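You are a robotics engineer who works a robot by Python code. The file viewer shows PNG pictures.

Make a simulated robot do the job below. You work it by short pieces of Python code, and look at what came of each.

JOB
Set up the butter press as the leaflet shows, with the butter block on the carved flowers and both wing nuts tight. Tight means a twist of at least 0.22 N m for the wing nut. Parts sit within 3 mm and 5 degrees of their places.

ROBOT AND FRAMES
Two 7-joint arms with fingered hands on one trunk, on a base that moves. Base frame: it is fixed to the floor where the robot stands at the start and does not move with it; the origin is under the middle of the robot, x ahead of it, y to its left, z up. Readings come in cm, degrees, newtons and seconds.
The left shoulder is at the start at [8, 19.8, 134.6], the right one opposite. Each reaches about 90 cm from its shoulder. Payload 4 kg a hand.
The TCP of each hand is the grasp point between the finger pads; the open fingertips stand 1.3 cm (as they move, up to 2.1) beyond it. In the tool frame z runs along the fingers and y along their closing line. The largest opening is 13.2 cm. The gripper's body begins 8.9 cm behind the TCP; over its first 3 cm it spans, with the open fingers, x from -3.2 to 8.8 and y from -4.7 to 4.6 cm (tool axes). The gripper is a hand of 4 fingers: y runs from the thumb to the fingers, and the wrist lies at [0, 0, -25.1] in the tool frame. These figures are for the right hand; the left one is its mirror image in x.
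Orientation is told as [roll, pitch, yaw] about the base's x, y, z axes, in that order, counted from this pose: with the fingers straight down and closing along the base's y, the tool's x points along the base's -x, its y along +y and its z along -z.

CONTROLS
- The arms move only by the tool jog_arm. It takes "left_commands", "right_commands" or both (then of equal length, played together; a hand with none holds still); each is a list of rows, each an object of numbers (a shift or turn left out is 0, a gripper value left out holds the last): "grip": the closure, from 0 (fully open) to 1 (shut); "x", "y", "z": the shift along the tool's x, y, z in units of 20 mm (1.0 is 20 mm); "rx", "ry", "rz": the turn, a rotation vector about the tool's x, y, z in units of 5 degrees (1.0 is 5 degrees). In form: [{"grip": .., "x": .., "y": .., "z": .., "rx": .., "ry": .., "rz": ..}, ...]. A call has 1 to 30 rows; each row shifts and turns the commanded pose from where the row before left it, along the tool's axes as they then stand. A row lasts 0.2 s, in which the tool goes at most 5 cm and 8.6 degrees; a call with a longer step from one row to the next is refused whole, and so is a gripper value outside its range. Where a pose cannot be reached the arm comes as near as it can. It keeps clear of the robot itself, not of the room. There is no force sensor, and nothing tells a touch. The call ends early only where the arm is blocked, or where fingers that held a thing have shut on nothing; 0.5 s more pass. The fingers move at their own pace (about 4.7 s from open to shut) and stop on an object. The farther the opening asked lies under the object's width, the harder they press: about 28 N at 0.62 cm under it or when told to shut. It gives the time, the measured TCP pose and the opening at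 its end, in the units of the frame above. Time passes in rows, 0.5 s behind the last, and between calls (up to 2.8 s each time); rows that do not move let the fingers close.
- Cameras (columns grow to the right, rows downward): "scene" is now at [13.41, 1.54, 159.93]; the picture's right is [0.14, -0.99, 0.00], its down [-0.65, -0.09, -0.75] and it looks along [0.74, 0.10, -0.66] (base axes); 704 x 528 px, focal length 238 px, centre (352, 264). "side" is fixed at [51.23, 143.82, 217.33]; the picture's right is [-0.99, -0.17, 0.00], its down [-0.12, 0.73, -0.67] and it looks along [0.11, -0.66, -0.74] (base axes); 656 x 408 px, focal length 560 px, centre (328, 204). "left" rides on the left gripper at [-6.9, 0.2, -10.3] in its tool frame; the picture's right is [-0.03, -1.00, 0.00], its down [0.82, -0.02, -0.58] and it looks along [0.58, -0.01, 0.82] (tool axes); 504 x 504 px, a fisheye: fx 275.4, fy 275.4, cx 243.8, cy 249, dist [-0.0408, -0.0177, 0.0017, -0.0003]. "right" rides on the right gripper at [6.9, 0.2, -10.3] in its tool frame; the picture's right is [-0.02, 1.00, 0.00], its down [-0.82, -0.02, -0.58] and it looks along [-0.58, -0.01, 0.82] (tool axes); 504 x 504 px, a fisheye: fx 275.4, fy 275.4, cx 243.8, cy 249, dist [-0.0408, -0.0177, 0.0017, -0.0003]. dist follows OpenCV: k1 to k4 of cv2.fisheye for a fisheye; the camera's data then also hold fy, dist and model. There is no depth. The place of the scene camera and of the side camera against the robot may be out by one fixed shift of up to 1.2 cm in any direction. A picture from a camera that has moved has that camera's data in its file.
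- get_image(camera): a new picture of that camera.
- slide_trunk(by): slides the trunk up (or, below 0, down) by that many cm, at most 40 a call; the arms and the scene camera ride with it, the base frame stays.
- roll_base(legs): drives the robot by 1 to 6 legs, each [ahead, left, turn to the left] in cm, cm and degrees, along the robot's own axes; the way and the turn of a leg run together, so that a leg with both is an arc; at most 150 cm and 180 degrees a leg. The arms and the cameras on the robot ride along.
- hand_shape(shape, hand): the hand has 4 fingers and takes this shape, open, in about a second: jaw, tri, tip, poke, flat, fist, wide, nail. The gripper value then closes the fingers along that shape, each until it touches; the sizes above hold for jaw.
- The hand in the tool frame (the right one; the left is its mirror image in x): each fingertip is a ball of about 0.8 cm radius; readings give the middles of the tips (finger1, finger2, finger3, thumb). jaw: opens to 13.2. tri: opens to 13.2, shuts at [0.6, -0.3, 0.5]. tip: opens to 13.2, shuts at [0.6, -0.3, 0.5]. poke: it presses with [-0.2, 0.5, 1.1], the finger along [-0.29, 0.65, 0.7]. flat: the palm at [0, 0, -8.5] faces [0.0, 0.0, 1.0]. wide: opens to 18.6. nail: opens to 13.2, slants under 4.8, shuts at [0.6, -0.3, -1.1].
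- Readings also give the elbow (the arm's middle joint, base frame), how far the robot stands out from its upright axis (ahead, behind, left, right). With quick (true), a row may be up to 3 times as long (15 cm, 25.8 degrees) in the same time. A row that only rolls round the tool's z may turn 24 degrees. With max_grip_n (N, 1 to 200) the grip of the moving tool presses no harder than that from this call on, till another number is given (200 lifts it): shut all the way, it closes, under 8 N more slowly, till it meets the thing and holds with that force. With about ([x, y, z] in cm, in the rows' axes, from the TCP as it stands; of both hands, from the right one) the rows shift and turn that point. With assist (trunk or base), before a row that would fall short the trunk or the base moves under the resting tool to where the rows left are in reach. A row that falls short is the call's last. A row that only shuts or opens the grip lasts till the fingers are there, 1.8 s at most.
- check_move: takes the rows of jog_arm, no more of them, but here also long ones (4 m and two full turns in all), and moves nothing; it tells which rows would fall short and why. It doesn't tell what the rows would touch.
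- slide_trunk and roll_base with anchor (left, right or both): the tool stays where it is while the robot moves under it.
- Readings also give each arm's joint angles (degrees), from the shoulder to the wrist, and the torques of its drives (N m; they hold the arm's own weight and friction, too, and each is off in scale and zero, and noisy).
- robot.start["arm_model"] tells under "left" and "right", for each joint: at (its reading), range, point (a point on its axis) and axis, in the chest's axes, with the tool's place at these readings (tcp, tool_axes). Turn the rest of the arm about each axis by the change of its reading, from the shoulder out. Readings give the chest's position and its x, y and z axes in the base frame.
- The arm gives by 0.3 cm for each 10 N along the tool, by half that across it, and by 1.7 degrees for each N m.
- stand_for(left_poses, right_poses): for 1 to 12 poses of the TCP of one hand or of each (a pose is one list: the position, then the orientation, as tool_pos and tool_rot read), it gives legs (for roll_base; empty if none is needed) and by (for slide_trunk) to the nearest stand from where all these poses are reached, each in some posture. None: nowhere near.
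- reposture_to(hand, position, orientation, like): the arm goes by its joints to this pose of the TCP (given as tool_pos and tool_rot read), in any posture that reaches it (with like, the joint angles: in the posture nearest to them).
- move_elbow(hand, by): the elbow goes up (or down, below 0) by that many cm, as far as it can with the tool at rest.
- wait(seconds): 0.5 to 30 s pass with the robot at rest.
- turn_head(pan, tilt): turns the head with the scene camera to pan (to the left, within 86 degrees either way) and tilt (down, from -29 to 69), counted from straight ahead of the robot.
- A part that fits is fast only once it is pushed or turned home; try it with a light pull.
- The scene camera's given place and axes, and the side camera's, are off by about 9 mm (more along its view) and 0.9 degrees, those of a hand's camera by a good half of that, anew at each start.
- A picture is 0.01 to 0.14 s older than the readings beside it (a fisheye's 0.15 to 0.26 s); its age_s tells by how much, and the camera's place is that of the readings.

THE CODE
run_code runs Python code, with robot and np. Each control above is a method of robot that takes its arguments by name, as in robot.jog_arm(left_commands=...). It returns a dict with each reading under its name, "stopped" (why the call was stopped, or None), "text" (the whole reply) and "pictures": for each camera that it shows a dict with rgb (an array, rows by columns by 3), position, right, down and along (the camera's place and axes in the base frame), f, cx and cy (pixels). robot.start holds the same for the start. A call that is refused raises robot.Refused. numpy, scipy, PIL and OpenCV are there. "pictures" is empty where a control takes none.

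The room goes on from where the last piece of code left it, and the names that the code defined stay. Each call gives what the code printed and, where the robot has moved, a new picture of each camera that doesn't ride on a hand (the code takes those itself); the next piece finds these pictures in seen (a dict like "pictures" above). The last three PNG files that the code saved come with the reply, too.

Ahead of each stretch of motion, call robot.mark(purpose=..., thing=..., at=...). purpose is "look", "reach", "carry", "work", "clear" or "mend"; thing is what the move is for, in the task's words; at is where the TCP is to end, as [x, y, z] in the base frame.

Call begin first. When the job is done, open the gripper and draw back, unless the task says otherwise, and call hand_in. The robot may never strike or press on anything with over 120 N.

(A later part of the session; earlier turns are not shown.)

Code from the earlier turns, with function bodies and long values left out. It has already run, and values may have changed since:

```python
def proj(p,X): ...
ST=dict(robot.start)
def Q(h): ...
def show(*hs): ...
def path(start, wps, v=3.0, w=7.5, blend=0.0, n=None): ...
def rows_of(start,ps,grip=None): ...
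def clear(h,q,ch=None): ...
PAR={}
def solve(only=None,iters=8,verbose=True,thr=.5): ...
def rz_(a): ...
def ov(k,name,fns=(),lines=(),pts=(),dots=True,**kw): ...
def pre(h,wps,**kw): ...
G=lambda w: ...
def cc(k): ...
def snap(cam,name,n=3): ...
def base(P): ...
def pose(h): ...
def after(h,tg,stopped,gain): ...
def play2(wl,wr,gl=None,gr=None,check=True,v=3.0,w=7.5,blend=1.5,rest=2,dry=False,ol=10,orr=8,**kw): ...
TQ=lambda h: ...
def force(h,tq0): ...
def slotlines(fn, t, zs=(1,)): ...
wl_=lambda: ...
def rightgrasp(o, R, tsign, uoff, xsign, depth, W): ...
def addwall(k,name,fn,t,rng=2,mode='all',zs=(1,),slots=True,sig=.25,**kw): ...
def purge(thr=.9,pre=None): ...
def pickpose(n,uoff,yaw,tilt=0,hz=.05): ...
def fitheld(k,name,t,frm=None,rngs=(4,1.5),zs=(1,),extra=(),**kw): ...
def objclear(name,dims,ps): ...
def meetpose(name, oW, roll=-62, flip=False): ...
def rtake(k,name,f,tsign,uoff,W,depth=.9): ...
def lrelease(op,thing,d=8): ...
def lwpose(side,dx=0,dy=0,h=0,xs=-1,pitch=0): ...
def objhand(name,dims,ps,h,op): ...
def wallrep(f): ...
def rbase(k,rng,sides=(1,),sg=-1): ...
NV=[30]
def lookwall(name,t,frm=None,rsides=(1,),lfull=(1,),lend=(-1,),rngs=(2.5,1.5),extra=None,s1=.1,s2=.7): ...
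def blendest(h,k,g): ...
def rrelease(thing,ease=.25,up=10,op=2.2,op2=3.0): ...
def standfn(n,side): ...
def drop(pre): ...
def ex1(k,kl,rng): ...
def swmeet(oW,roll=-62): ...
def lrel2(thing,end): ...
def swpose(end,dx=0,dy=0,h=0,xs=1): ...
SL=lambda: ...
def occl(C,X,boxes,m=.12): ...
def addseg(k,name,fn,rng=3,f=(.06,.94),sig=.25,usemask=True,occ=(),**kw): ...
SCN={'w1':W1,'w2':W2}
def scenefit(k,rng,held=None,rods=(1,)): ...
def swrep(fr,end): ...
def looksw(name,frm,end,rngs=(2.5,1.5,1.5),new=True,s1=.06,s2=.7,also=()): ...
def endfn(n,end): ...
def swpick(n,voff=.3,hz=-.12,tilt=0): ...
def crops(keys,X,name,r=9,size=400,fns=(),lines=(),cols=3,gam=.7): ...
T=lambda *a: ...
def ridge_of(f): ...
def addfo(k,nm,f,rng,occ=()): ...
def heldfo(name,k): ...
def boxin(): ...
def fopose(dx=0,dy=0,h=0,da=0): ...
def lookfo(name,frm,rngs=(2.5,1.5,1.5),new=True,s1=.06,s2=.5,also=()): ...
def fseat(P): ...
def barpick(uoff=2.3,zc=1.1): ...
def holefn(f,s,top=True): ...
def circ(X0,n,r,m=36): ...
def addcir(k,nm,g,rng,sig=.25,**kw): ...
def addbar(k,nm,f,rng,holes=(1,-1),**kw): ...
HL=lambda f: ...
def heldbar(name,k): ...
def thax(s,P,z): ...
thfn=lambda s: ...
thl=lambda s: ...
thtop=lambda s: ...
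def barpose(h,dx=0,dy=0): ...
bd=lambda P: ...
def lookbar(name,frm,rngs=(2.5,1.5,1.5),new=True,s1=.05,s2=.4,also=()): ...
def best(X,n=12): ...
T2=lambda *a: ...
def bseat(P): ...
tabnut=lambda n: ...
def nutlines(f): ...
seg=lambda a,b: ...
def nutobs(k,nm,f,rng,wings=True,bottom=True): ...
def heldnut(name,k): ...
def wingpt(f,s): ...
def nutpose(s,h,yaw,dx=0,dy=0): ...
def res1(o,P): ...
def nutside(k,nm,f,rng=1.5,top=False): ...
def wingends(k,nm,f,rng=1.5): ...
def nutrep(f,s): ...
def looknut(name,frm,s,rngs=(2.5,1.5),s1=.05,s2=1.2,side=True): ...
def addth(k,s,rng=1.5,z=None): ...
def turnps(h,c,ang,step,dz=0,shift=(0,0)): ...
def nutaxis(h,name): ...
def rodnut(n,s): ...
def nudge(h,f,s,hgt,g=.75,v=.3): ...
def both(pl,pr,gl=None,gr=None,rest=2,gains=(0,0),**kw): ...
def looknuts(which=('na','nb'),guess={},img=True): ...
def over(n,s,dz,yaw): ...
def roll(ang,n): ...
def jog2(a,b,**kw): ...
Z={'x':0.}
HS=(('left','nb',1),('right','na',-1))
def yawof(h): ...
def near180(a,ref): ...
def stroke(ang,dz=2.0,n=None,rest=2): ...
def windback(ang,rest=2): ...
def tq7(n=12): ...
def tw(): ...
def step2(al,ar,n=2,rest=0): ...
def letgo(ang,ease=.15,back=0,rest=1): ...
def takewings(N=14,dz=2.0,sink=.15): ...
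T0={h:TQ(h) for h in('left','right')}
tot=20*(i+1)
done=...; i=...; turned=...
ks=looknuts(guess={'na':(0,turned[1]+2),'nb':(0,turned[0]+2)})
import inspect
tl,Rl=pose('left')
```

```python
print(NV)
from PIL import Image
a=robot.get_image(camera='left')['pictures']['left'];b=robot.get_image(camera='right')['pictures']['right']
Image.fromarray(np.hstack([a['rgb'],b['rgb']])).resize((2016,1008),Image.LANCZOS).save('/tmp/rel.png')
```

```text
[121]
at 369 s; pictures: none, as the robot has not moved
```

View /tmp/rel.png

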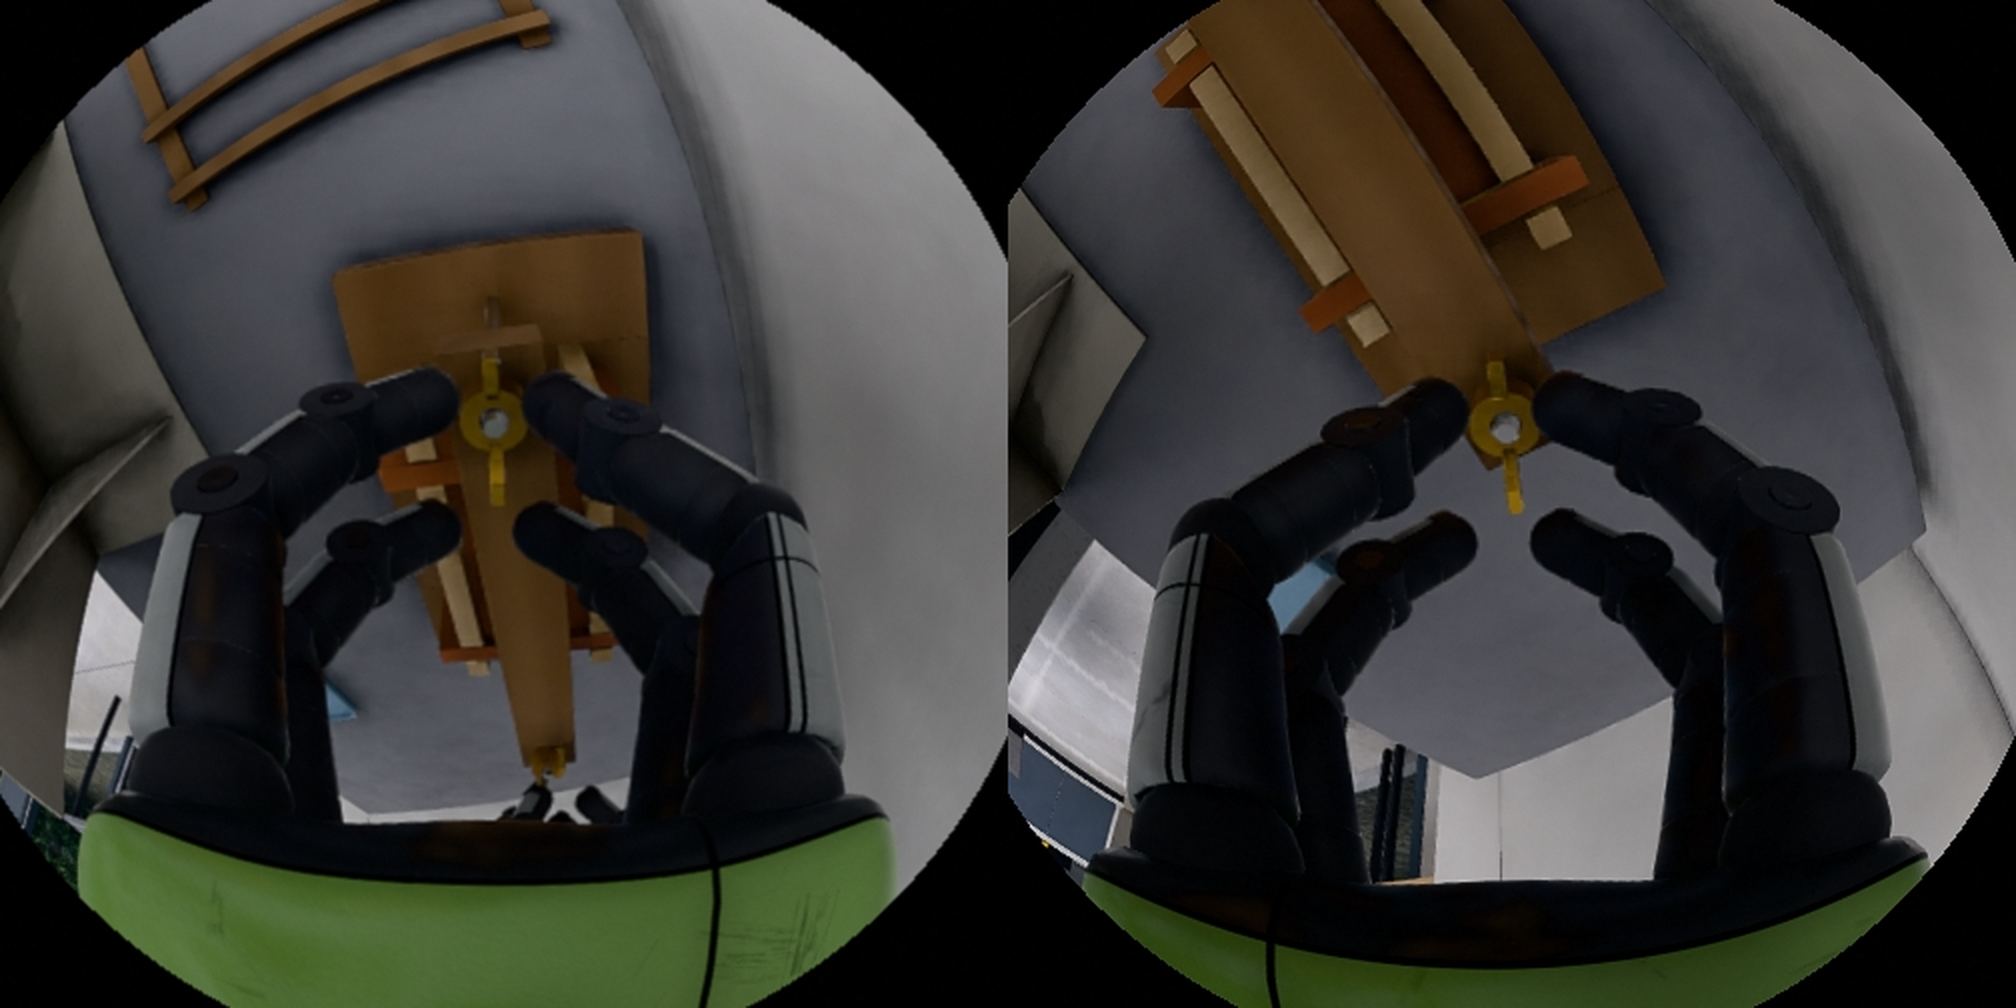

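```python
ks=looknuts()
print(ks)
for k in ks.values(): print(k,[round(float(PAR['v_%s.%d'%(k,i)]),2) for i in range(6)])
ims=[ov(k,None,list(SCN.values())+[base],dots=False,s=2,gam=.7) for k in (ks['nb'],ks['na'])]
out=Image.new('RGB',(sum(i.width for i in ims),ims[0].height))
x=0
for i in ims: out.paste(i,(x,0));x+=i.width
out.save('b.png')
```

```text
na h 12.169 (0.033) a -1201.9 tcp off [-0.08  0.1   4.59] rpy [  -0.3    0.2 -127.8] tq7 0.04 w 1.21 j7 73.1
nb h 12.152 (0.034) a -1186.1 tcp off [-0.06  0.16  4.65] rpy [ 0.  -0.  69.1] tq7 -0.09 w 1.4 j7 -131.5
{'na': 'R122', 'nb': 'L122'}
R122 [-0.09, -0.02, -0.16, 0.09, 0.03, 0.02]
L122 [-0.03, -0.27, -0.05, -0.11, 0.17, -0.12]
at 369 s; pictures: a.png
```

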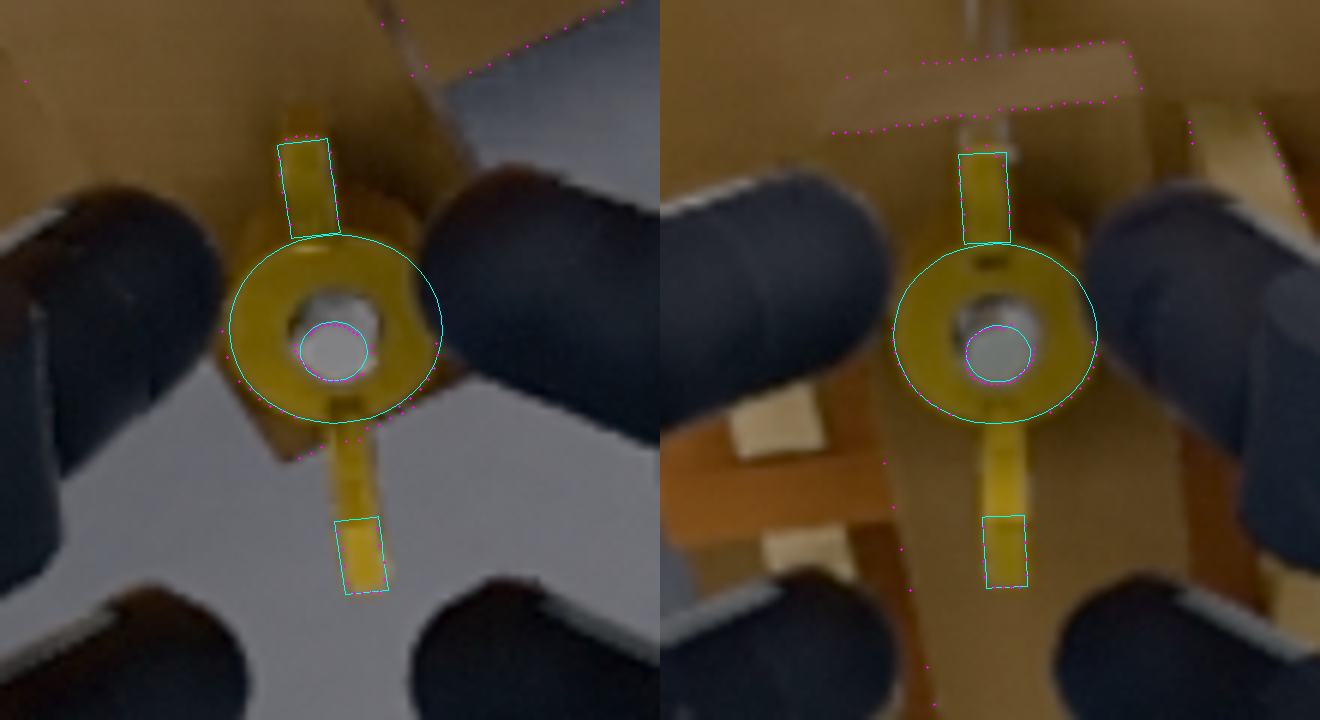

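```python
import os
print(os.getcwd())
Image.open('b.png').resize((1600,800),Image.LANCZOS).save('c.png')
tl,Rl=pose('left');tr,Rr=pose('right')
wl=[(tl+[0,0,3],Rl),(np.array([86,34,107.]),Rl)]
wr=[(tr+[0,0,3],Rr),(np.array([80,-10,107.]),Rr)]
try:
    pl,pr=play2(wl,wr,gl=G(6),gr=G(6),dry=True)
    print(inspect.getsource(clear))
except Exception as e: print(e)
```

```text
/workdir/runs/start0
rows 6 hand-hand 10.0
at 369 s; pictures: scene, side, c.png
```

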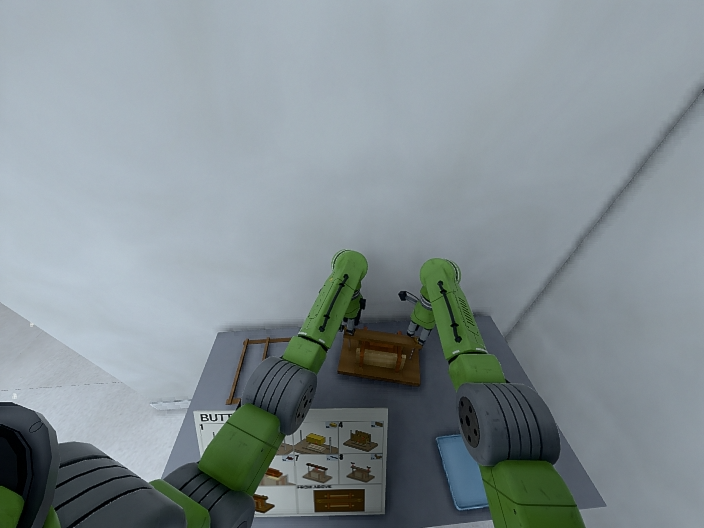

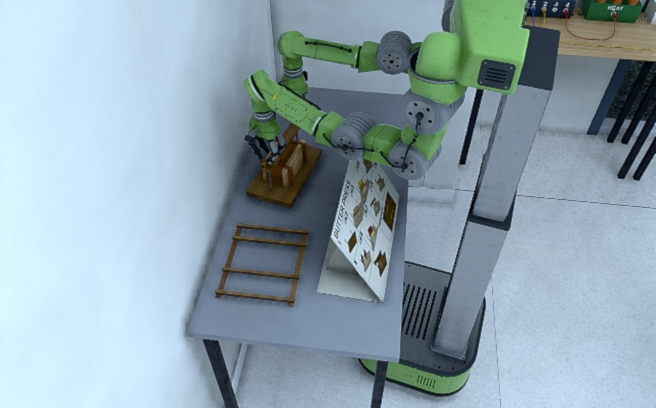

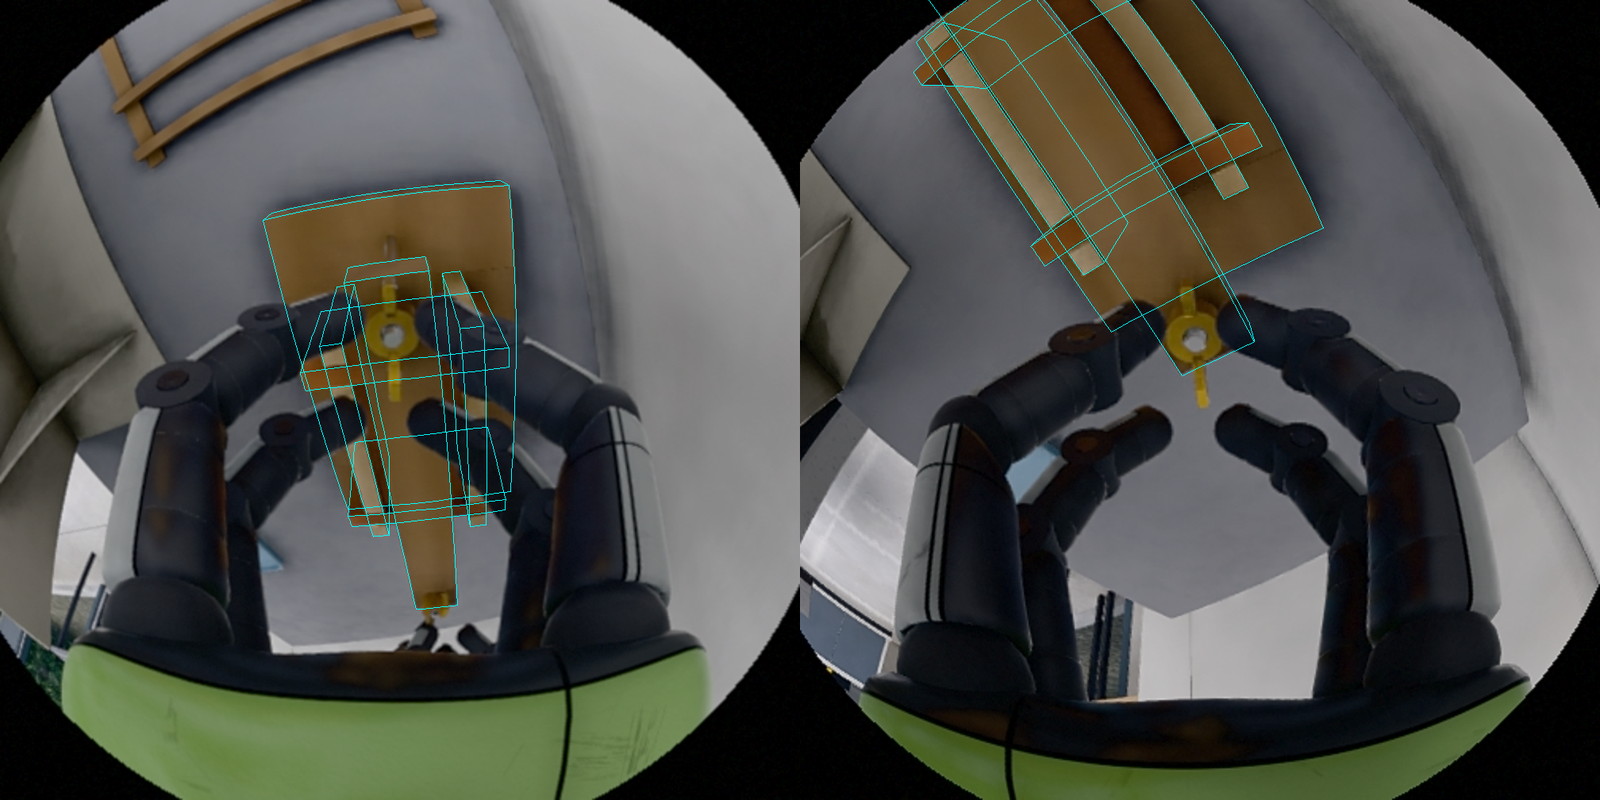

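```python
for h in('left','right'): print(h,clear(h,Q(h)))
```

```text
left 8.719996787435948
right 15.734449665534488
at 369 s; pictures: none, as the robot has not moved
```

```python
for e in([86,34,107.],[89,33,108.],[91,34,108.],[90,36,108.5]):
    print(e); r=pre('left',[(tl+[0,0,3],Rl),(np.array(e),Rl)])
for e in([80,-10,107.],[82,-9,108.],[80,-8,108.5]):
    print(e); r=pre('right',[(tr+[0,0,3],Rr),(np.array(e),Rr)])
```

```text
[86, 34, 107.0]
left         6 q [  -3.  -19.   91.   41.   61. -149. -128.] maxerr 0.00 minclear 10.0 end 11.8 el [ 57.  40. 123.]
[89, 33, 108.0]
left         5 q [  -3.   -8.   87.   34.   61. -149. -128.] maxerr 0.00 minclear 10.1 end 12.3 el [ 60.  39. 125.]
[91, 34, 108.0]
left         6 q [  -1.   -2.   82.   33.   60. -148. -131.] maxerr 0.00 minclear 9.9 end 12.1 el [ 62.  39. 125.]
[90, 36, 108.5]
left         6 q [   1.   -6.   86.   34.   62. -150. -131.] maxerr 0.00 minclear 10.1 end 12.4 el [ 61.  40. 125.]
[80, -10, 107.0]
right        6 q [   9.  -15.   95.   29.   55. -141.   75.] maxerr 0.00 minclear 17.1 end 21.2 el [ 52.  -1. 125.]
[82, -9, 108.0]
right        6 q [   7.   -9.   95.   23.   54. -140.   76.] maxerr 0.00 minclear 17.0 end 21.6 el [ 53.  -1. 127.]
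[80, -8, 108.5]
right        6 q [   6.  -15.   95.   33.   60. -148.   83.] maxerr 0.00 minclear 17.0 end 20.8 el [ 52.   0. 125.]
at 369 s; pictures: none, as the robot has not moved
```

```python
robot.mark(purpose='clear',thing='wing nuts',at=[87,35,107.5])
wl=[(tl+[0,0,3],Rl),(np.array([87,35,107.5]),Rl)]
wr=[(tr+[0,0,3],Rr),(np.array([81,-11,107.5]),Rr)]
r=play2(wl,wr,gl=0.,gr=0.,v=2.5,rest=0)
print(r['text'])
```

```text
rows 8 hand-hand 9.3
left err [-0.07  0.12  0.18] [0.06 0.08 0.1 ]
right err [-0.05  0.01  0.13] [-0.21  0.13  0.1 ]
t: 371.9
left_tool_pos: [86.95, 35.1, 107.72]
left_tool_rot: [0.0, 0.0, 69.0]
left_gripper_width: 13.22
left_shape: jaw
left_fingertips: [[-1.84, 7.41, 0.49], [1.73, 7.36, 0.52], [1.92, -7.43, 0.49], [-1.77, -7.4, 0.49]]
left_joint angles: [-0.9, -17.0, 91.4, 38.5, 60.6, -148.5, -130.2]
left_joint torques: [-0.62, 10.2, 13.06, 5.99, -0.09, 0.04, -0.06]
left_elbow: [57.62, 40.48, 124.36]
right_tool_pos: [80.96, -10.96, 107.7]
right_tool_rot: [0.0, -0.3, -128.0]
right_gripper_width: 13.06
right_shape: jaw
right_fingertips: [[1.79, 7.44, 0.5], [-1.75, 7.41, 0.45], [-1.8, -7.42, 0.48], [1.78, -7.37, 0.54]]
right_joint angles: [9.8, -11.3, 96.7, 22.0, 51.6, -137.0, 70.4]
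right_joint torques: [0.29, 12.09, 11.66, 6.01, -0.02, 0.12, -0.04]
right_elbow: [52.09, -0.95, 127.15]
left joints allow a turn about the tool's z of: [50.0, -300.0]
right joints allow a turn about the tool's z of: [100.0, -260.0]
trunk travel left (down, up): [-82.7, 1.3]
robot x, y, heading: [34.82, 24.39, -9.6]
stands out: [60.0, 27.5, 28.6, 33.7]
chest position: [34.79, 24.26, 141.52]
chest axes: [[0.9867, -0.1625, -0.0019], [0.1625, 0.9867, 0.0002], [0.0018, -0.0005, 1.0]]
head pan, tilt: [8.0, 41.2]
at 372 s; pictures: scene, side
```

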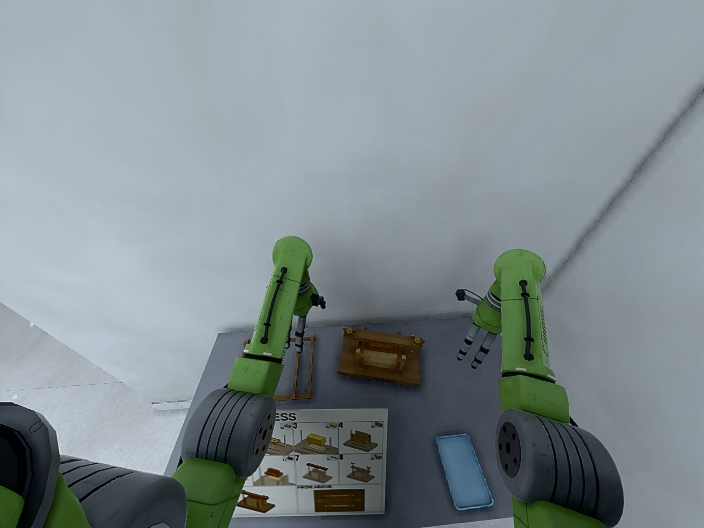

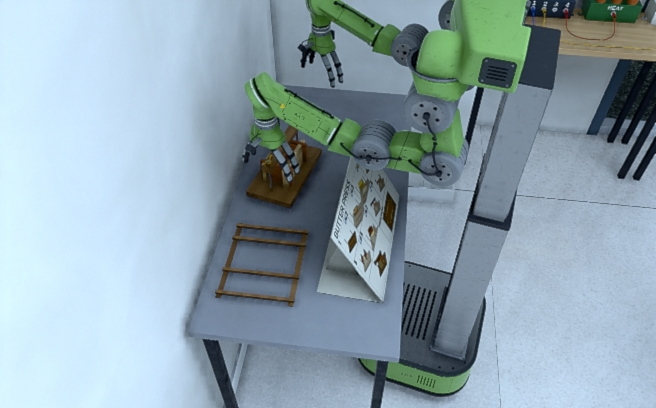

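```python
snap('left','L123');snap('right','R123')
for k in('L123','R123'):
    for rng in(3,1.5):
        scenefit(k,rng);solve(['v_'+k],iters=4,verbose=(rng<2))
    print(k,[round(float(PAR['v_%s.%d'%(k,i)]),2) for i in range(6)])
ims=[]
for k in('L123','R123'):
    uv=proj(cc(k),np.array([89.6,12,89.]))[0].astype(int);b=(uv[0]-110,uv[1]-110,uv[0]+110,uv[1]+110)
    ims.append((ov(k,None,[],dots=False,box=b,s=4,gam=.6),ov(k,None,list(SCN.values())+[base],dots=False,box=b,s=4,gam=.6)))
out=Image.new('RGB',(1760,1760))
for i,(a,b) in enumerate(ims): out.paste(a,(880*i,0));out.paste(b,(880*i,880))
out.save('a.png')
s0=robot.start['pictures']['side']['rgb'];s1=robot.get_image(camera='side')['pictures']['side']['rgb']
Image.fromarray(np.hstack([s0[60:380,170:450],s1[60:380,170:450]])).resize((1680,960),Image.LANCZOS).save('b.png')
sc=np.mean([robot.get_image(camera='scene')['pictures']['scene']['rgb'] for i in range(4)],0)
Image.fromarray((255*(sc[305:525,225:505]/255)**.7).astype(np.uint8)).resize((1400,1100),Image.LANCZOS).save('c.png')
```

```text
n 35 med res 0.17 bad: [(('L123', 'w2(0, 1, 0)'), 0.6), (('L123', 'e2(2, 0, 0)'), 0.5), (('L123', 'bb(0, 1, 1)'), 0.8)]
L123 [0.03, -0.07, 0.05, -0.09, 0.03, -0.04]
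n 18 med res 0.18 bad: []
R123 [0.07, -0.05, -0.11, 0.01, -0.13, -0.0]
at 372 s; pictures: a.png, b.png, c.png
```

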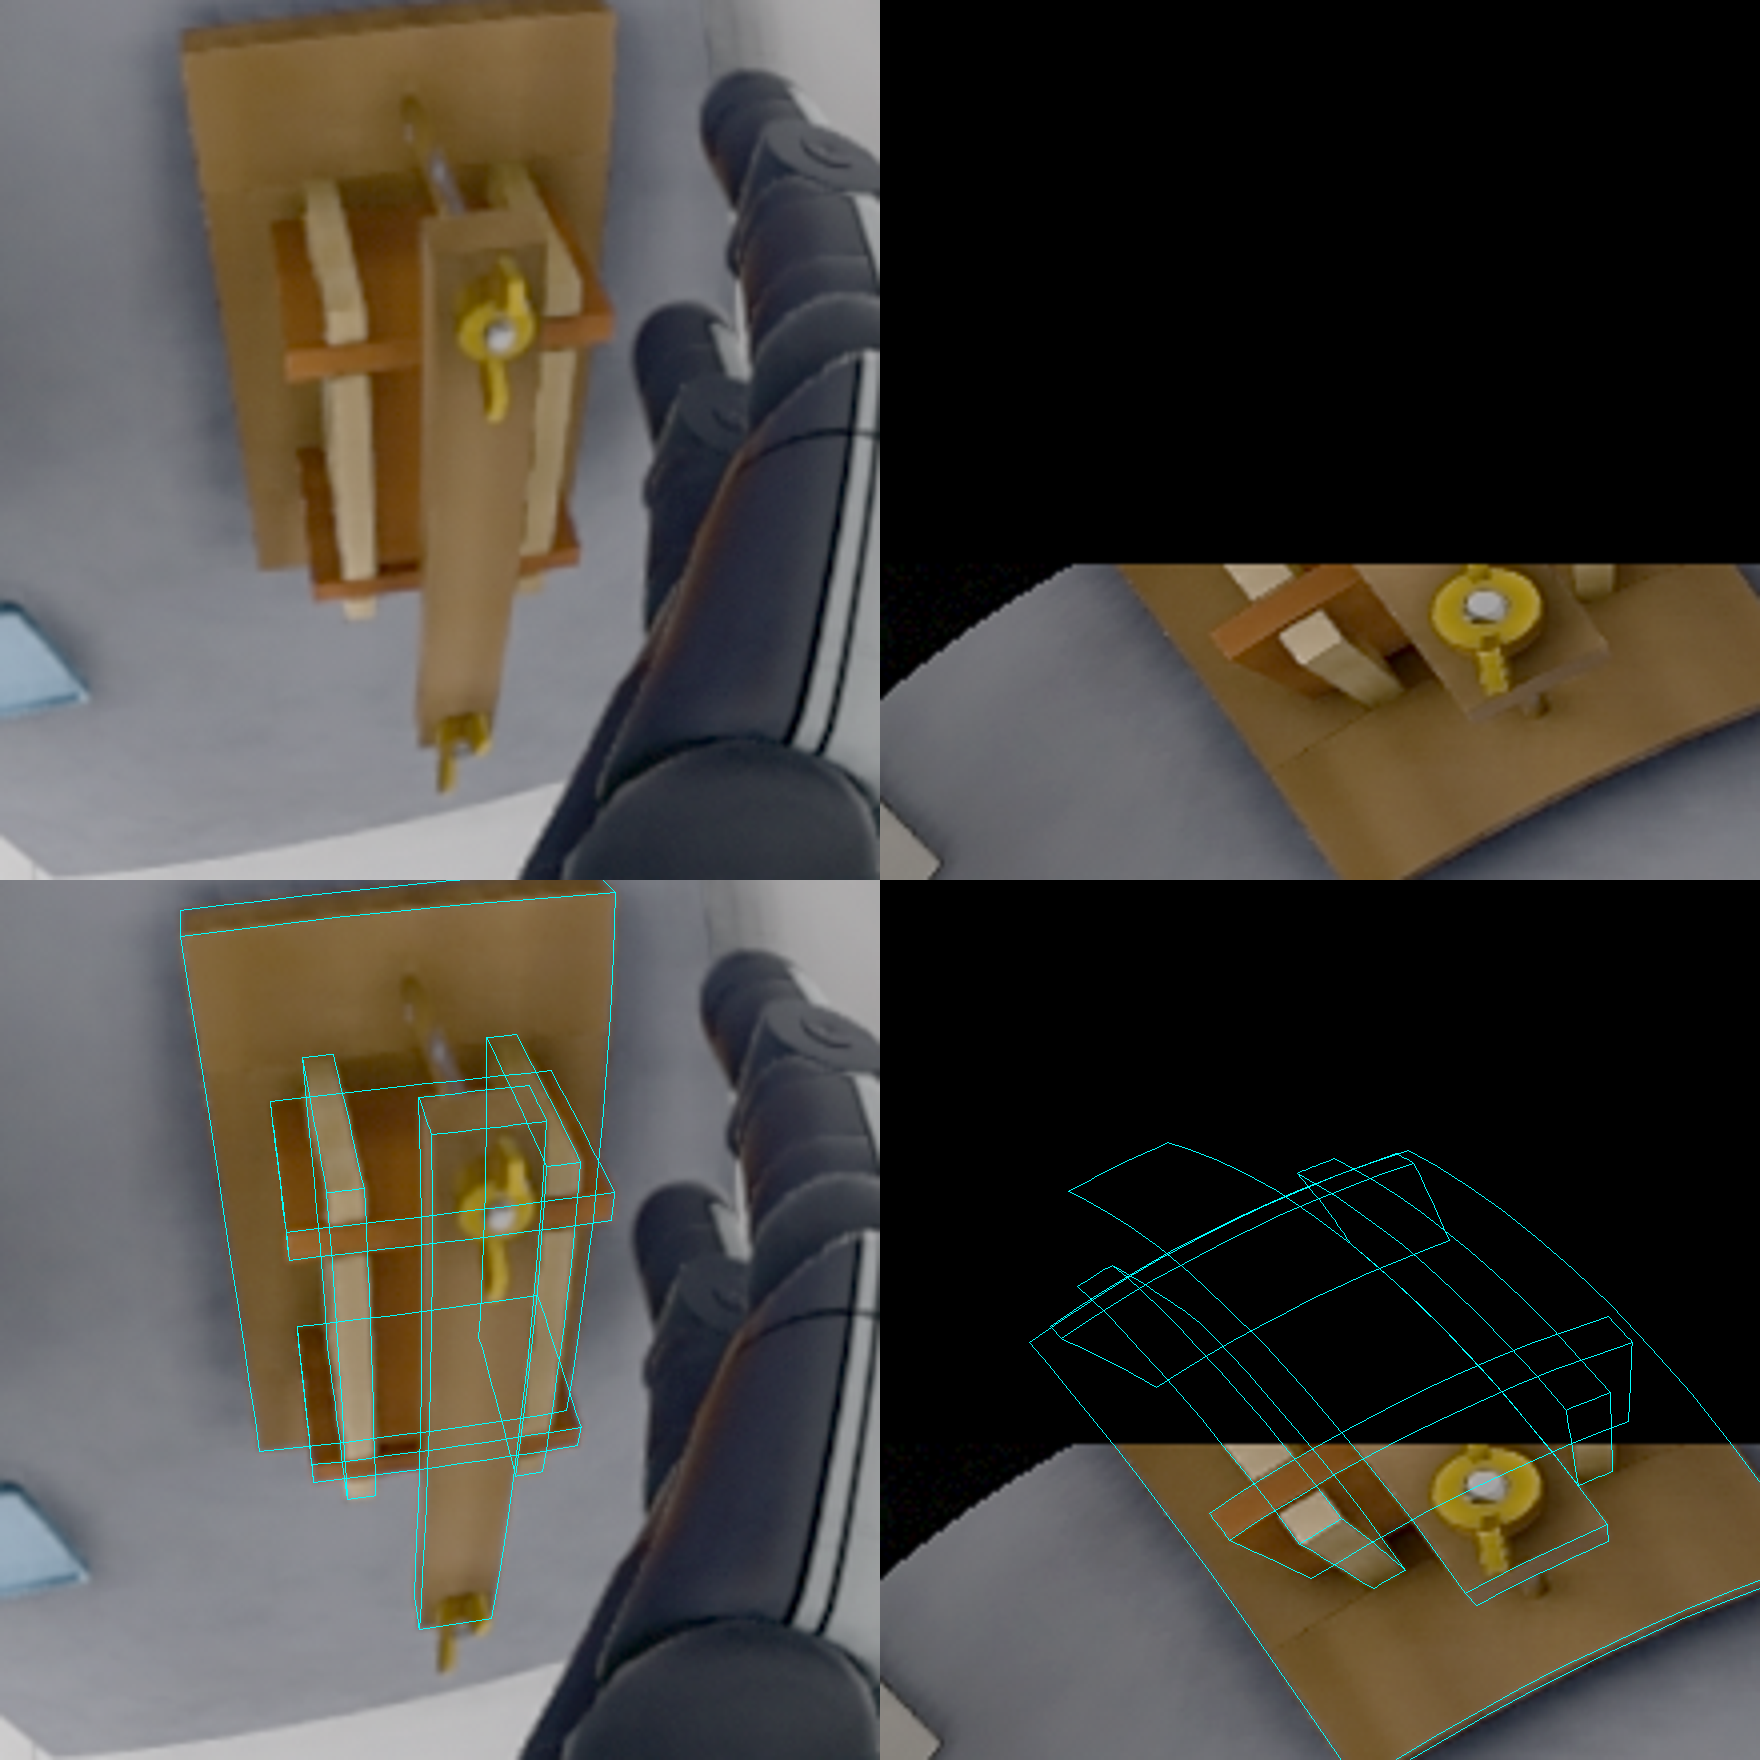

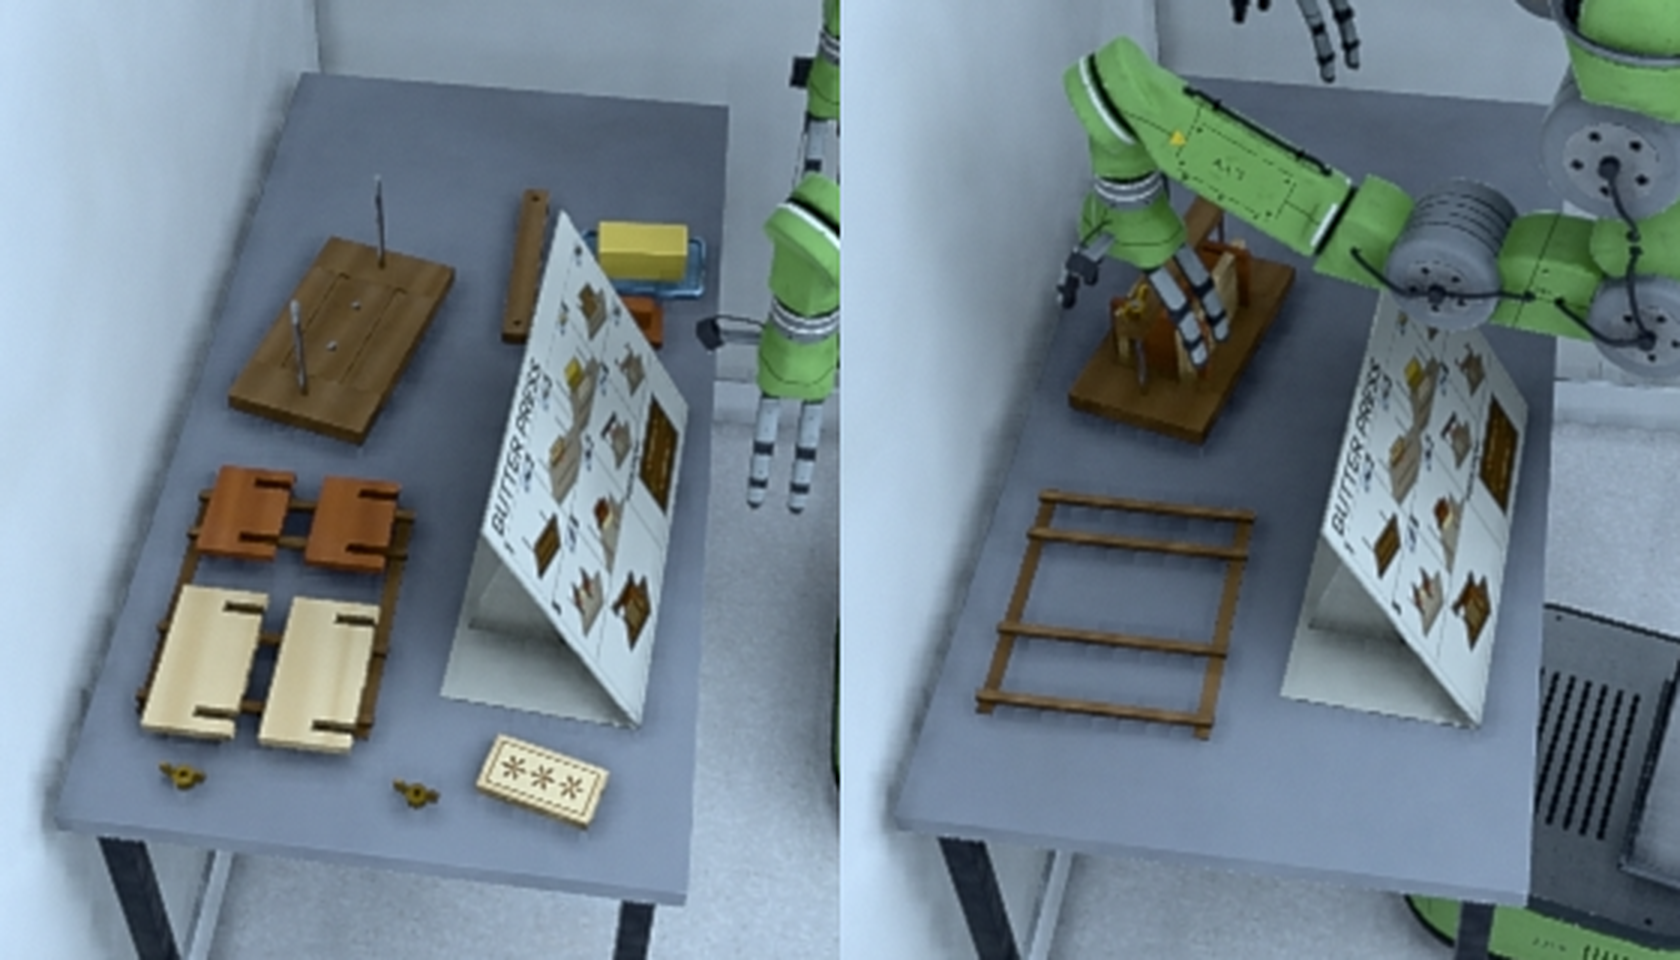

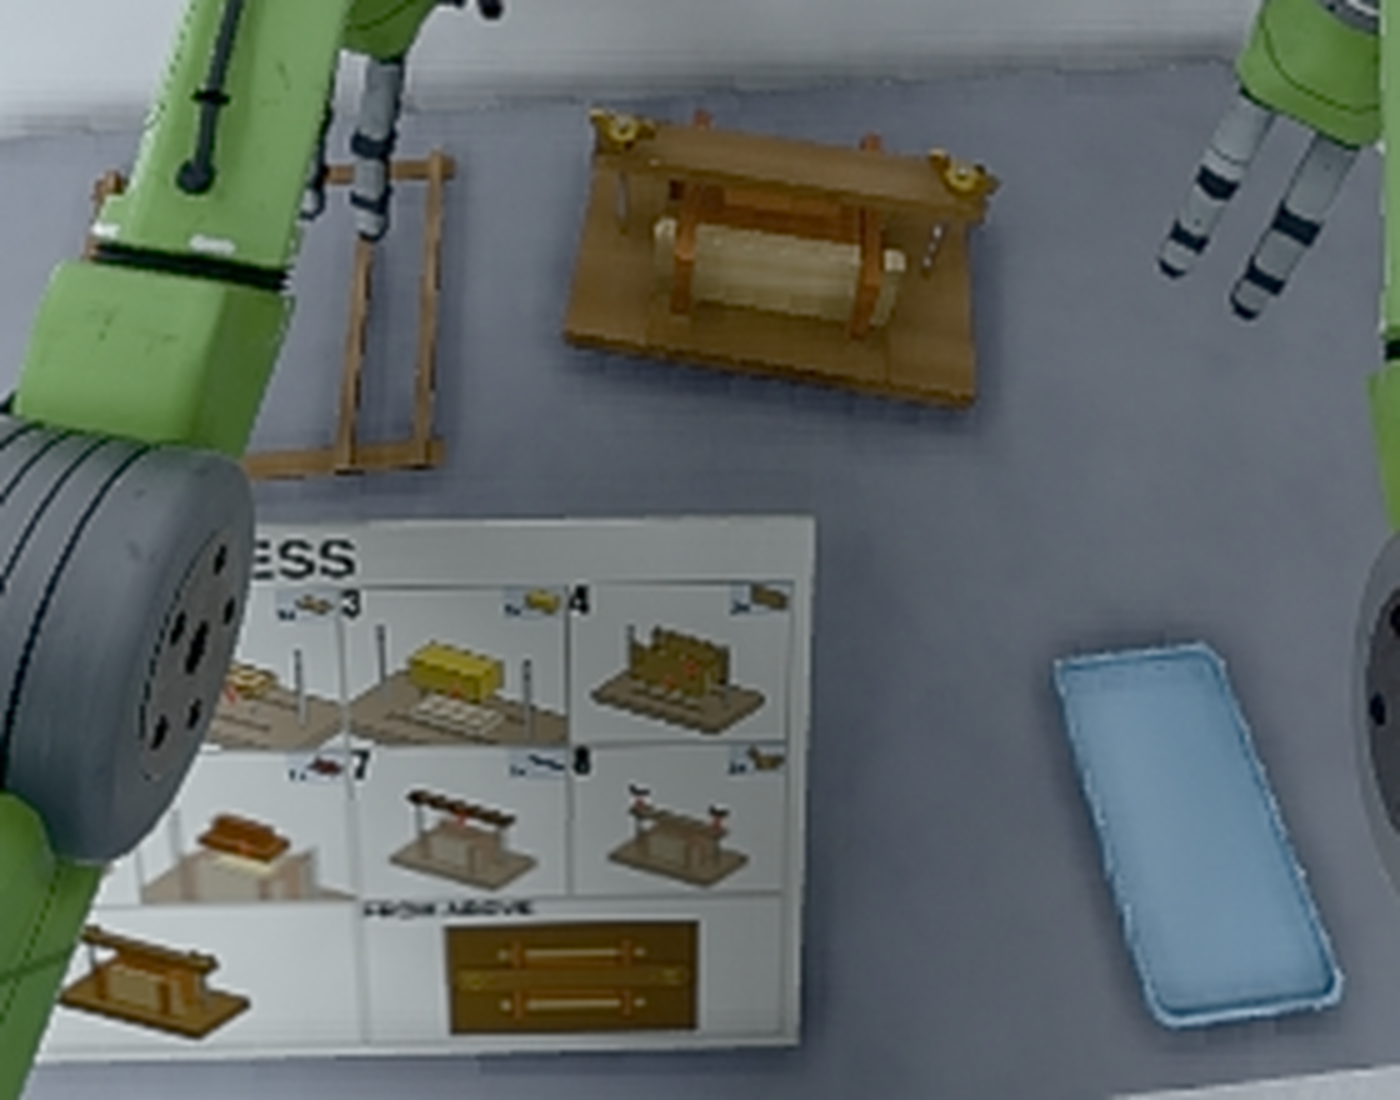

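```python
def bp_(p,u,v,z):
    d=np.array(p['along'])+(u-p['cx'])/p['f']*np.array(p['right'])+(v-p['cy'])/p['f']*np.array(p['down']);o=np.array(p['position']);return (o+d*(z-o[2])/d[2]).round(1)
p0=robot.start['pictures']['side'];p1=robot.get_image(camera='scene')['pictures']['scene']
print('start',[bp_(p0,170+u/3,60+v/3,82) for u,v in[(704,238),(703,296),(588,231)]])
print('now  ',[bp_(p1,225+u/5,305+v/5,82) for u,v in[(1343,1000),(1158,1028),(1217,645)]])
```

```text
start [array([ 49.4, -11.6,  82. ]), array([48.7, -1.5, 82. ]), array([ 63.3, -10.6,  82. ])]
now   [array([ 52.2, -12. ,  82. ]), array([51.4, -2.4, 82. ]), array([ 67.1, -11.5,  82. ])]
at 372 s; pictures: none, as the robot has not moved
```

```python
print('base corner raw: side',bp_(p0,170+455/3,60+268/3,82.76),'scene',bp_(p1,225+975/5,305+397/5,82.76))
snap('scene','C12');q0=cc('S9');q1=cc('C12')
print('start',[bp_(q0,170+u/3,60+v/3,82) for u,v in[(704,238),(703,296)]])
print('now  ',[bp_(q1,225+u/5,305+v/5,82) for u,v in[(1343,1000),(1158,1028)]])
```

```text
base corner raw: side [77.9 -0.6 82.8] scene [81.2 -0.2 82.8]
start [array([ 50.4, -11. ,  82. ]), array([49.7, -0.8, 82. ])]
now   [array([ 50.4, -11.7,  82. ]), array([49.8, -2.2, 82. ])]
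at 372 s; pictures: none, as the robot has not moved
```

Request:
hand_in()

```text
Handed in.
```

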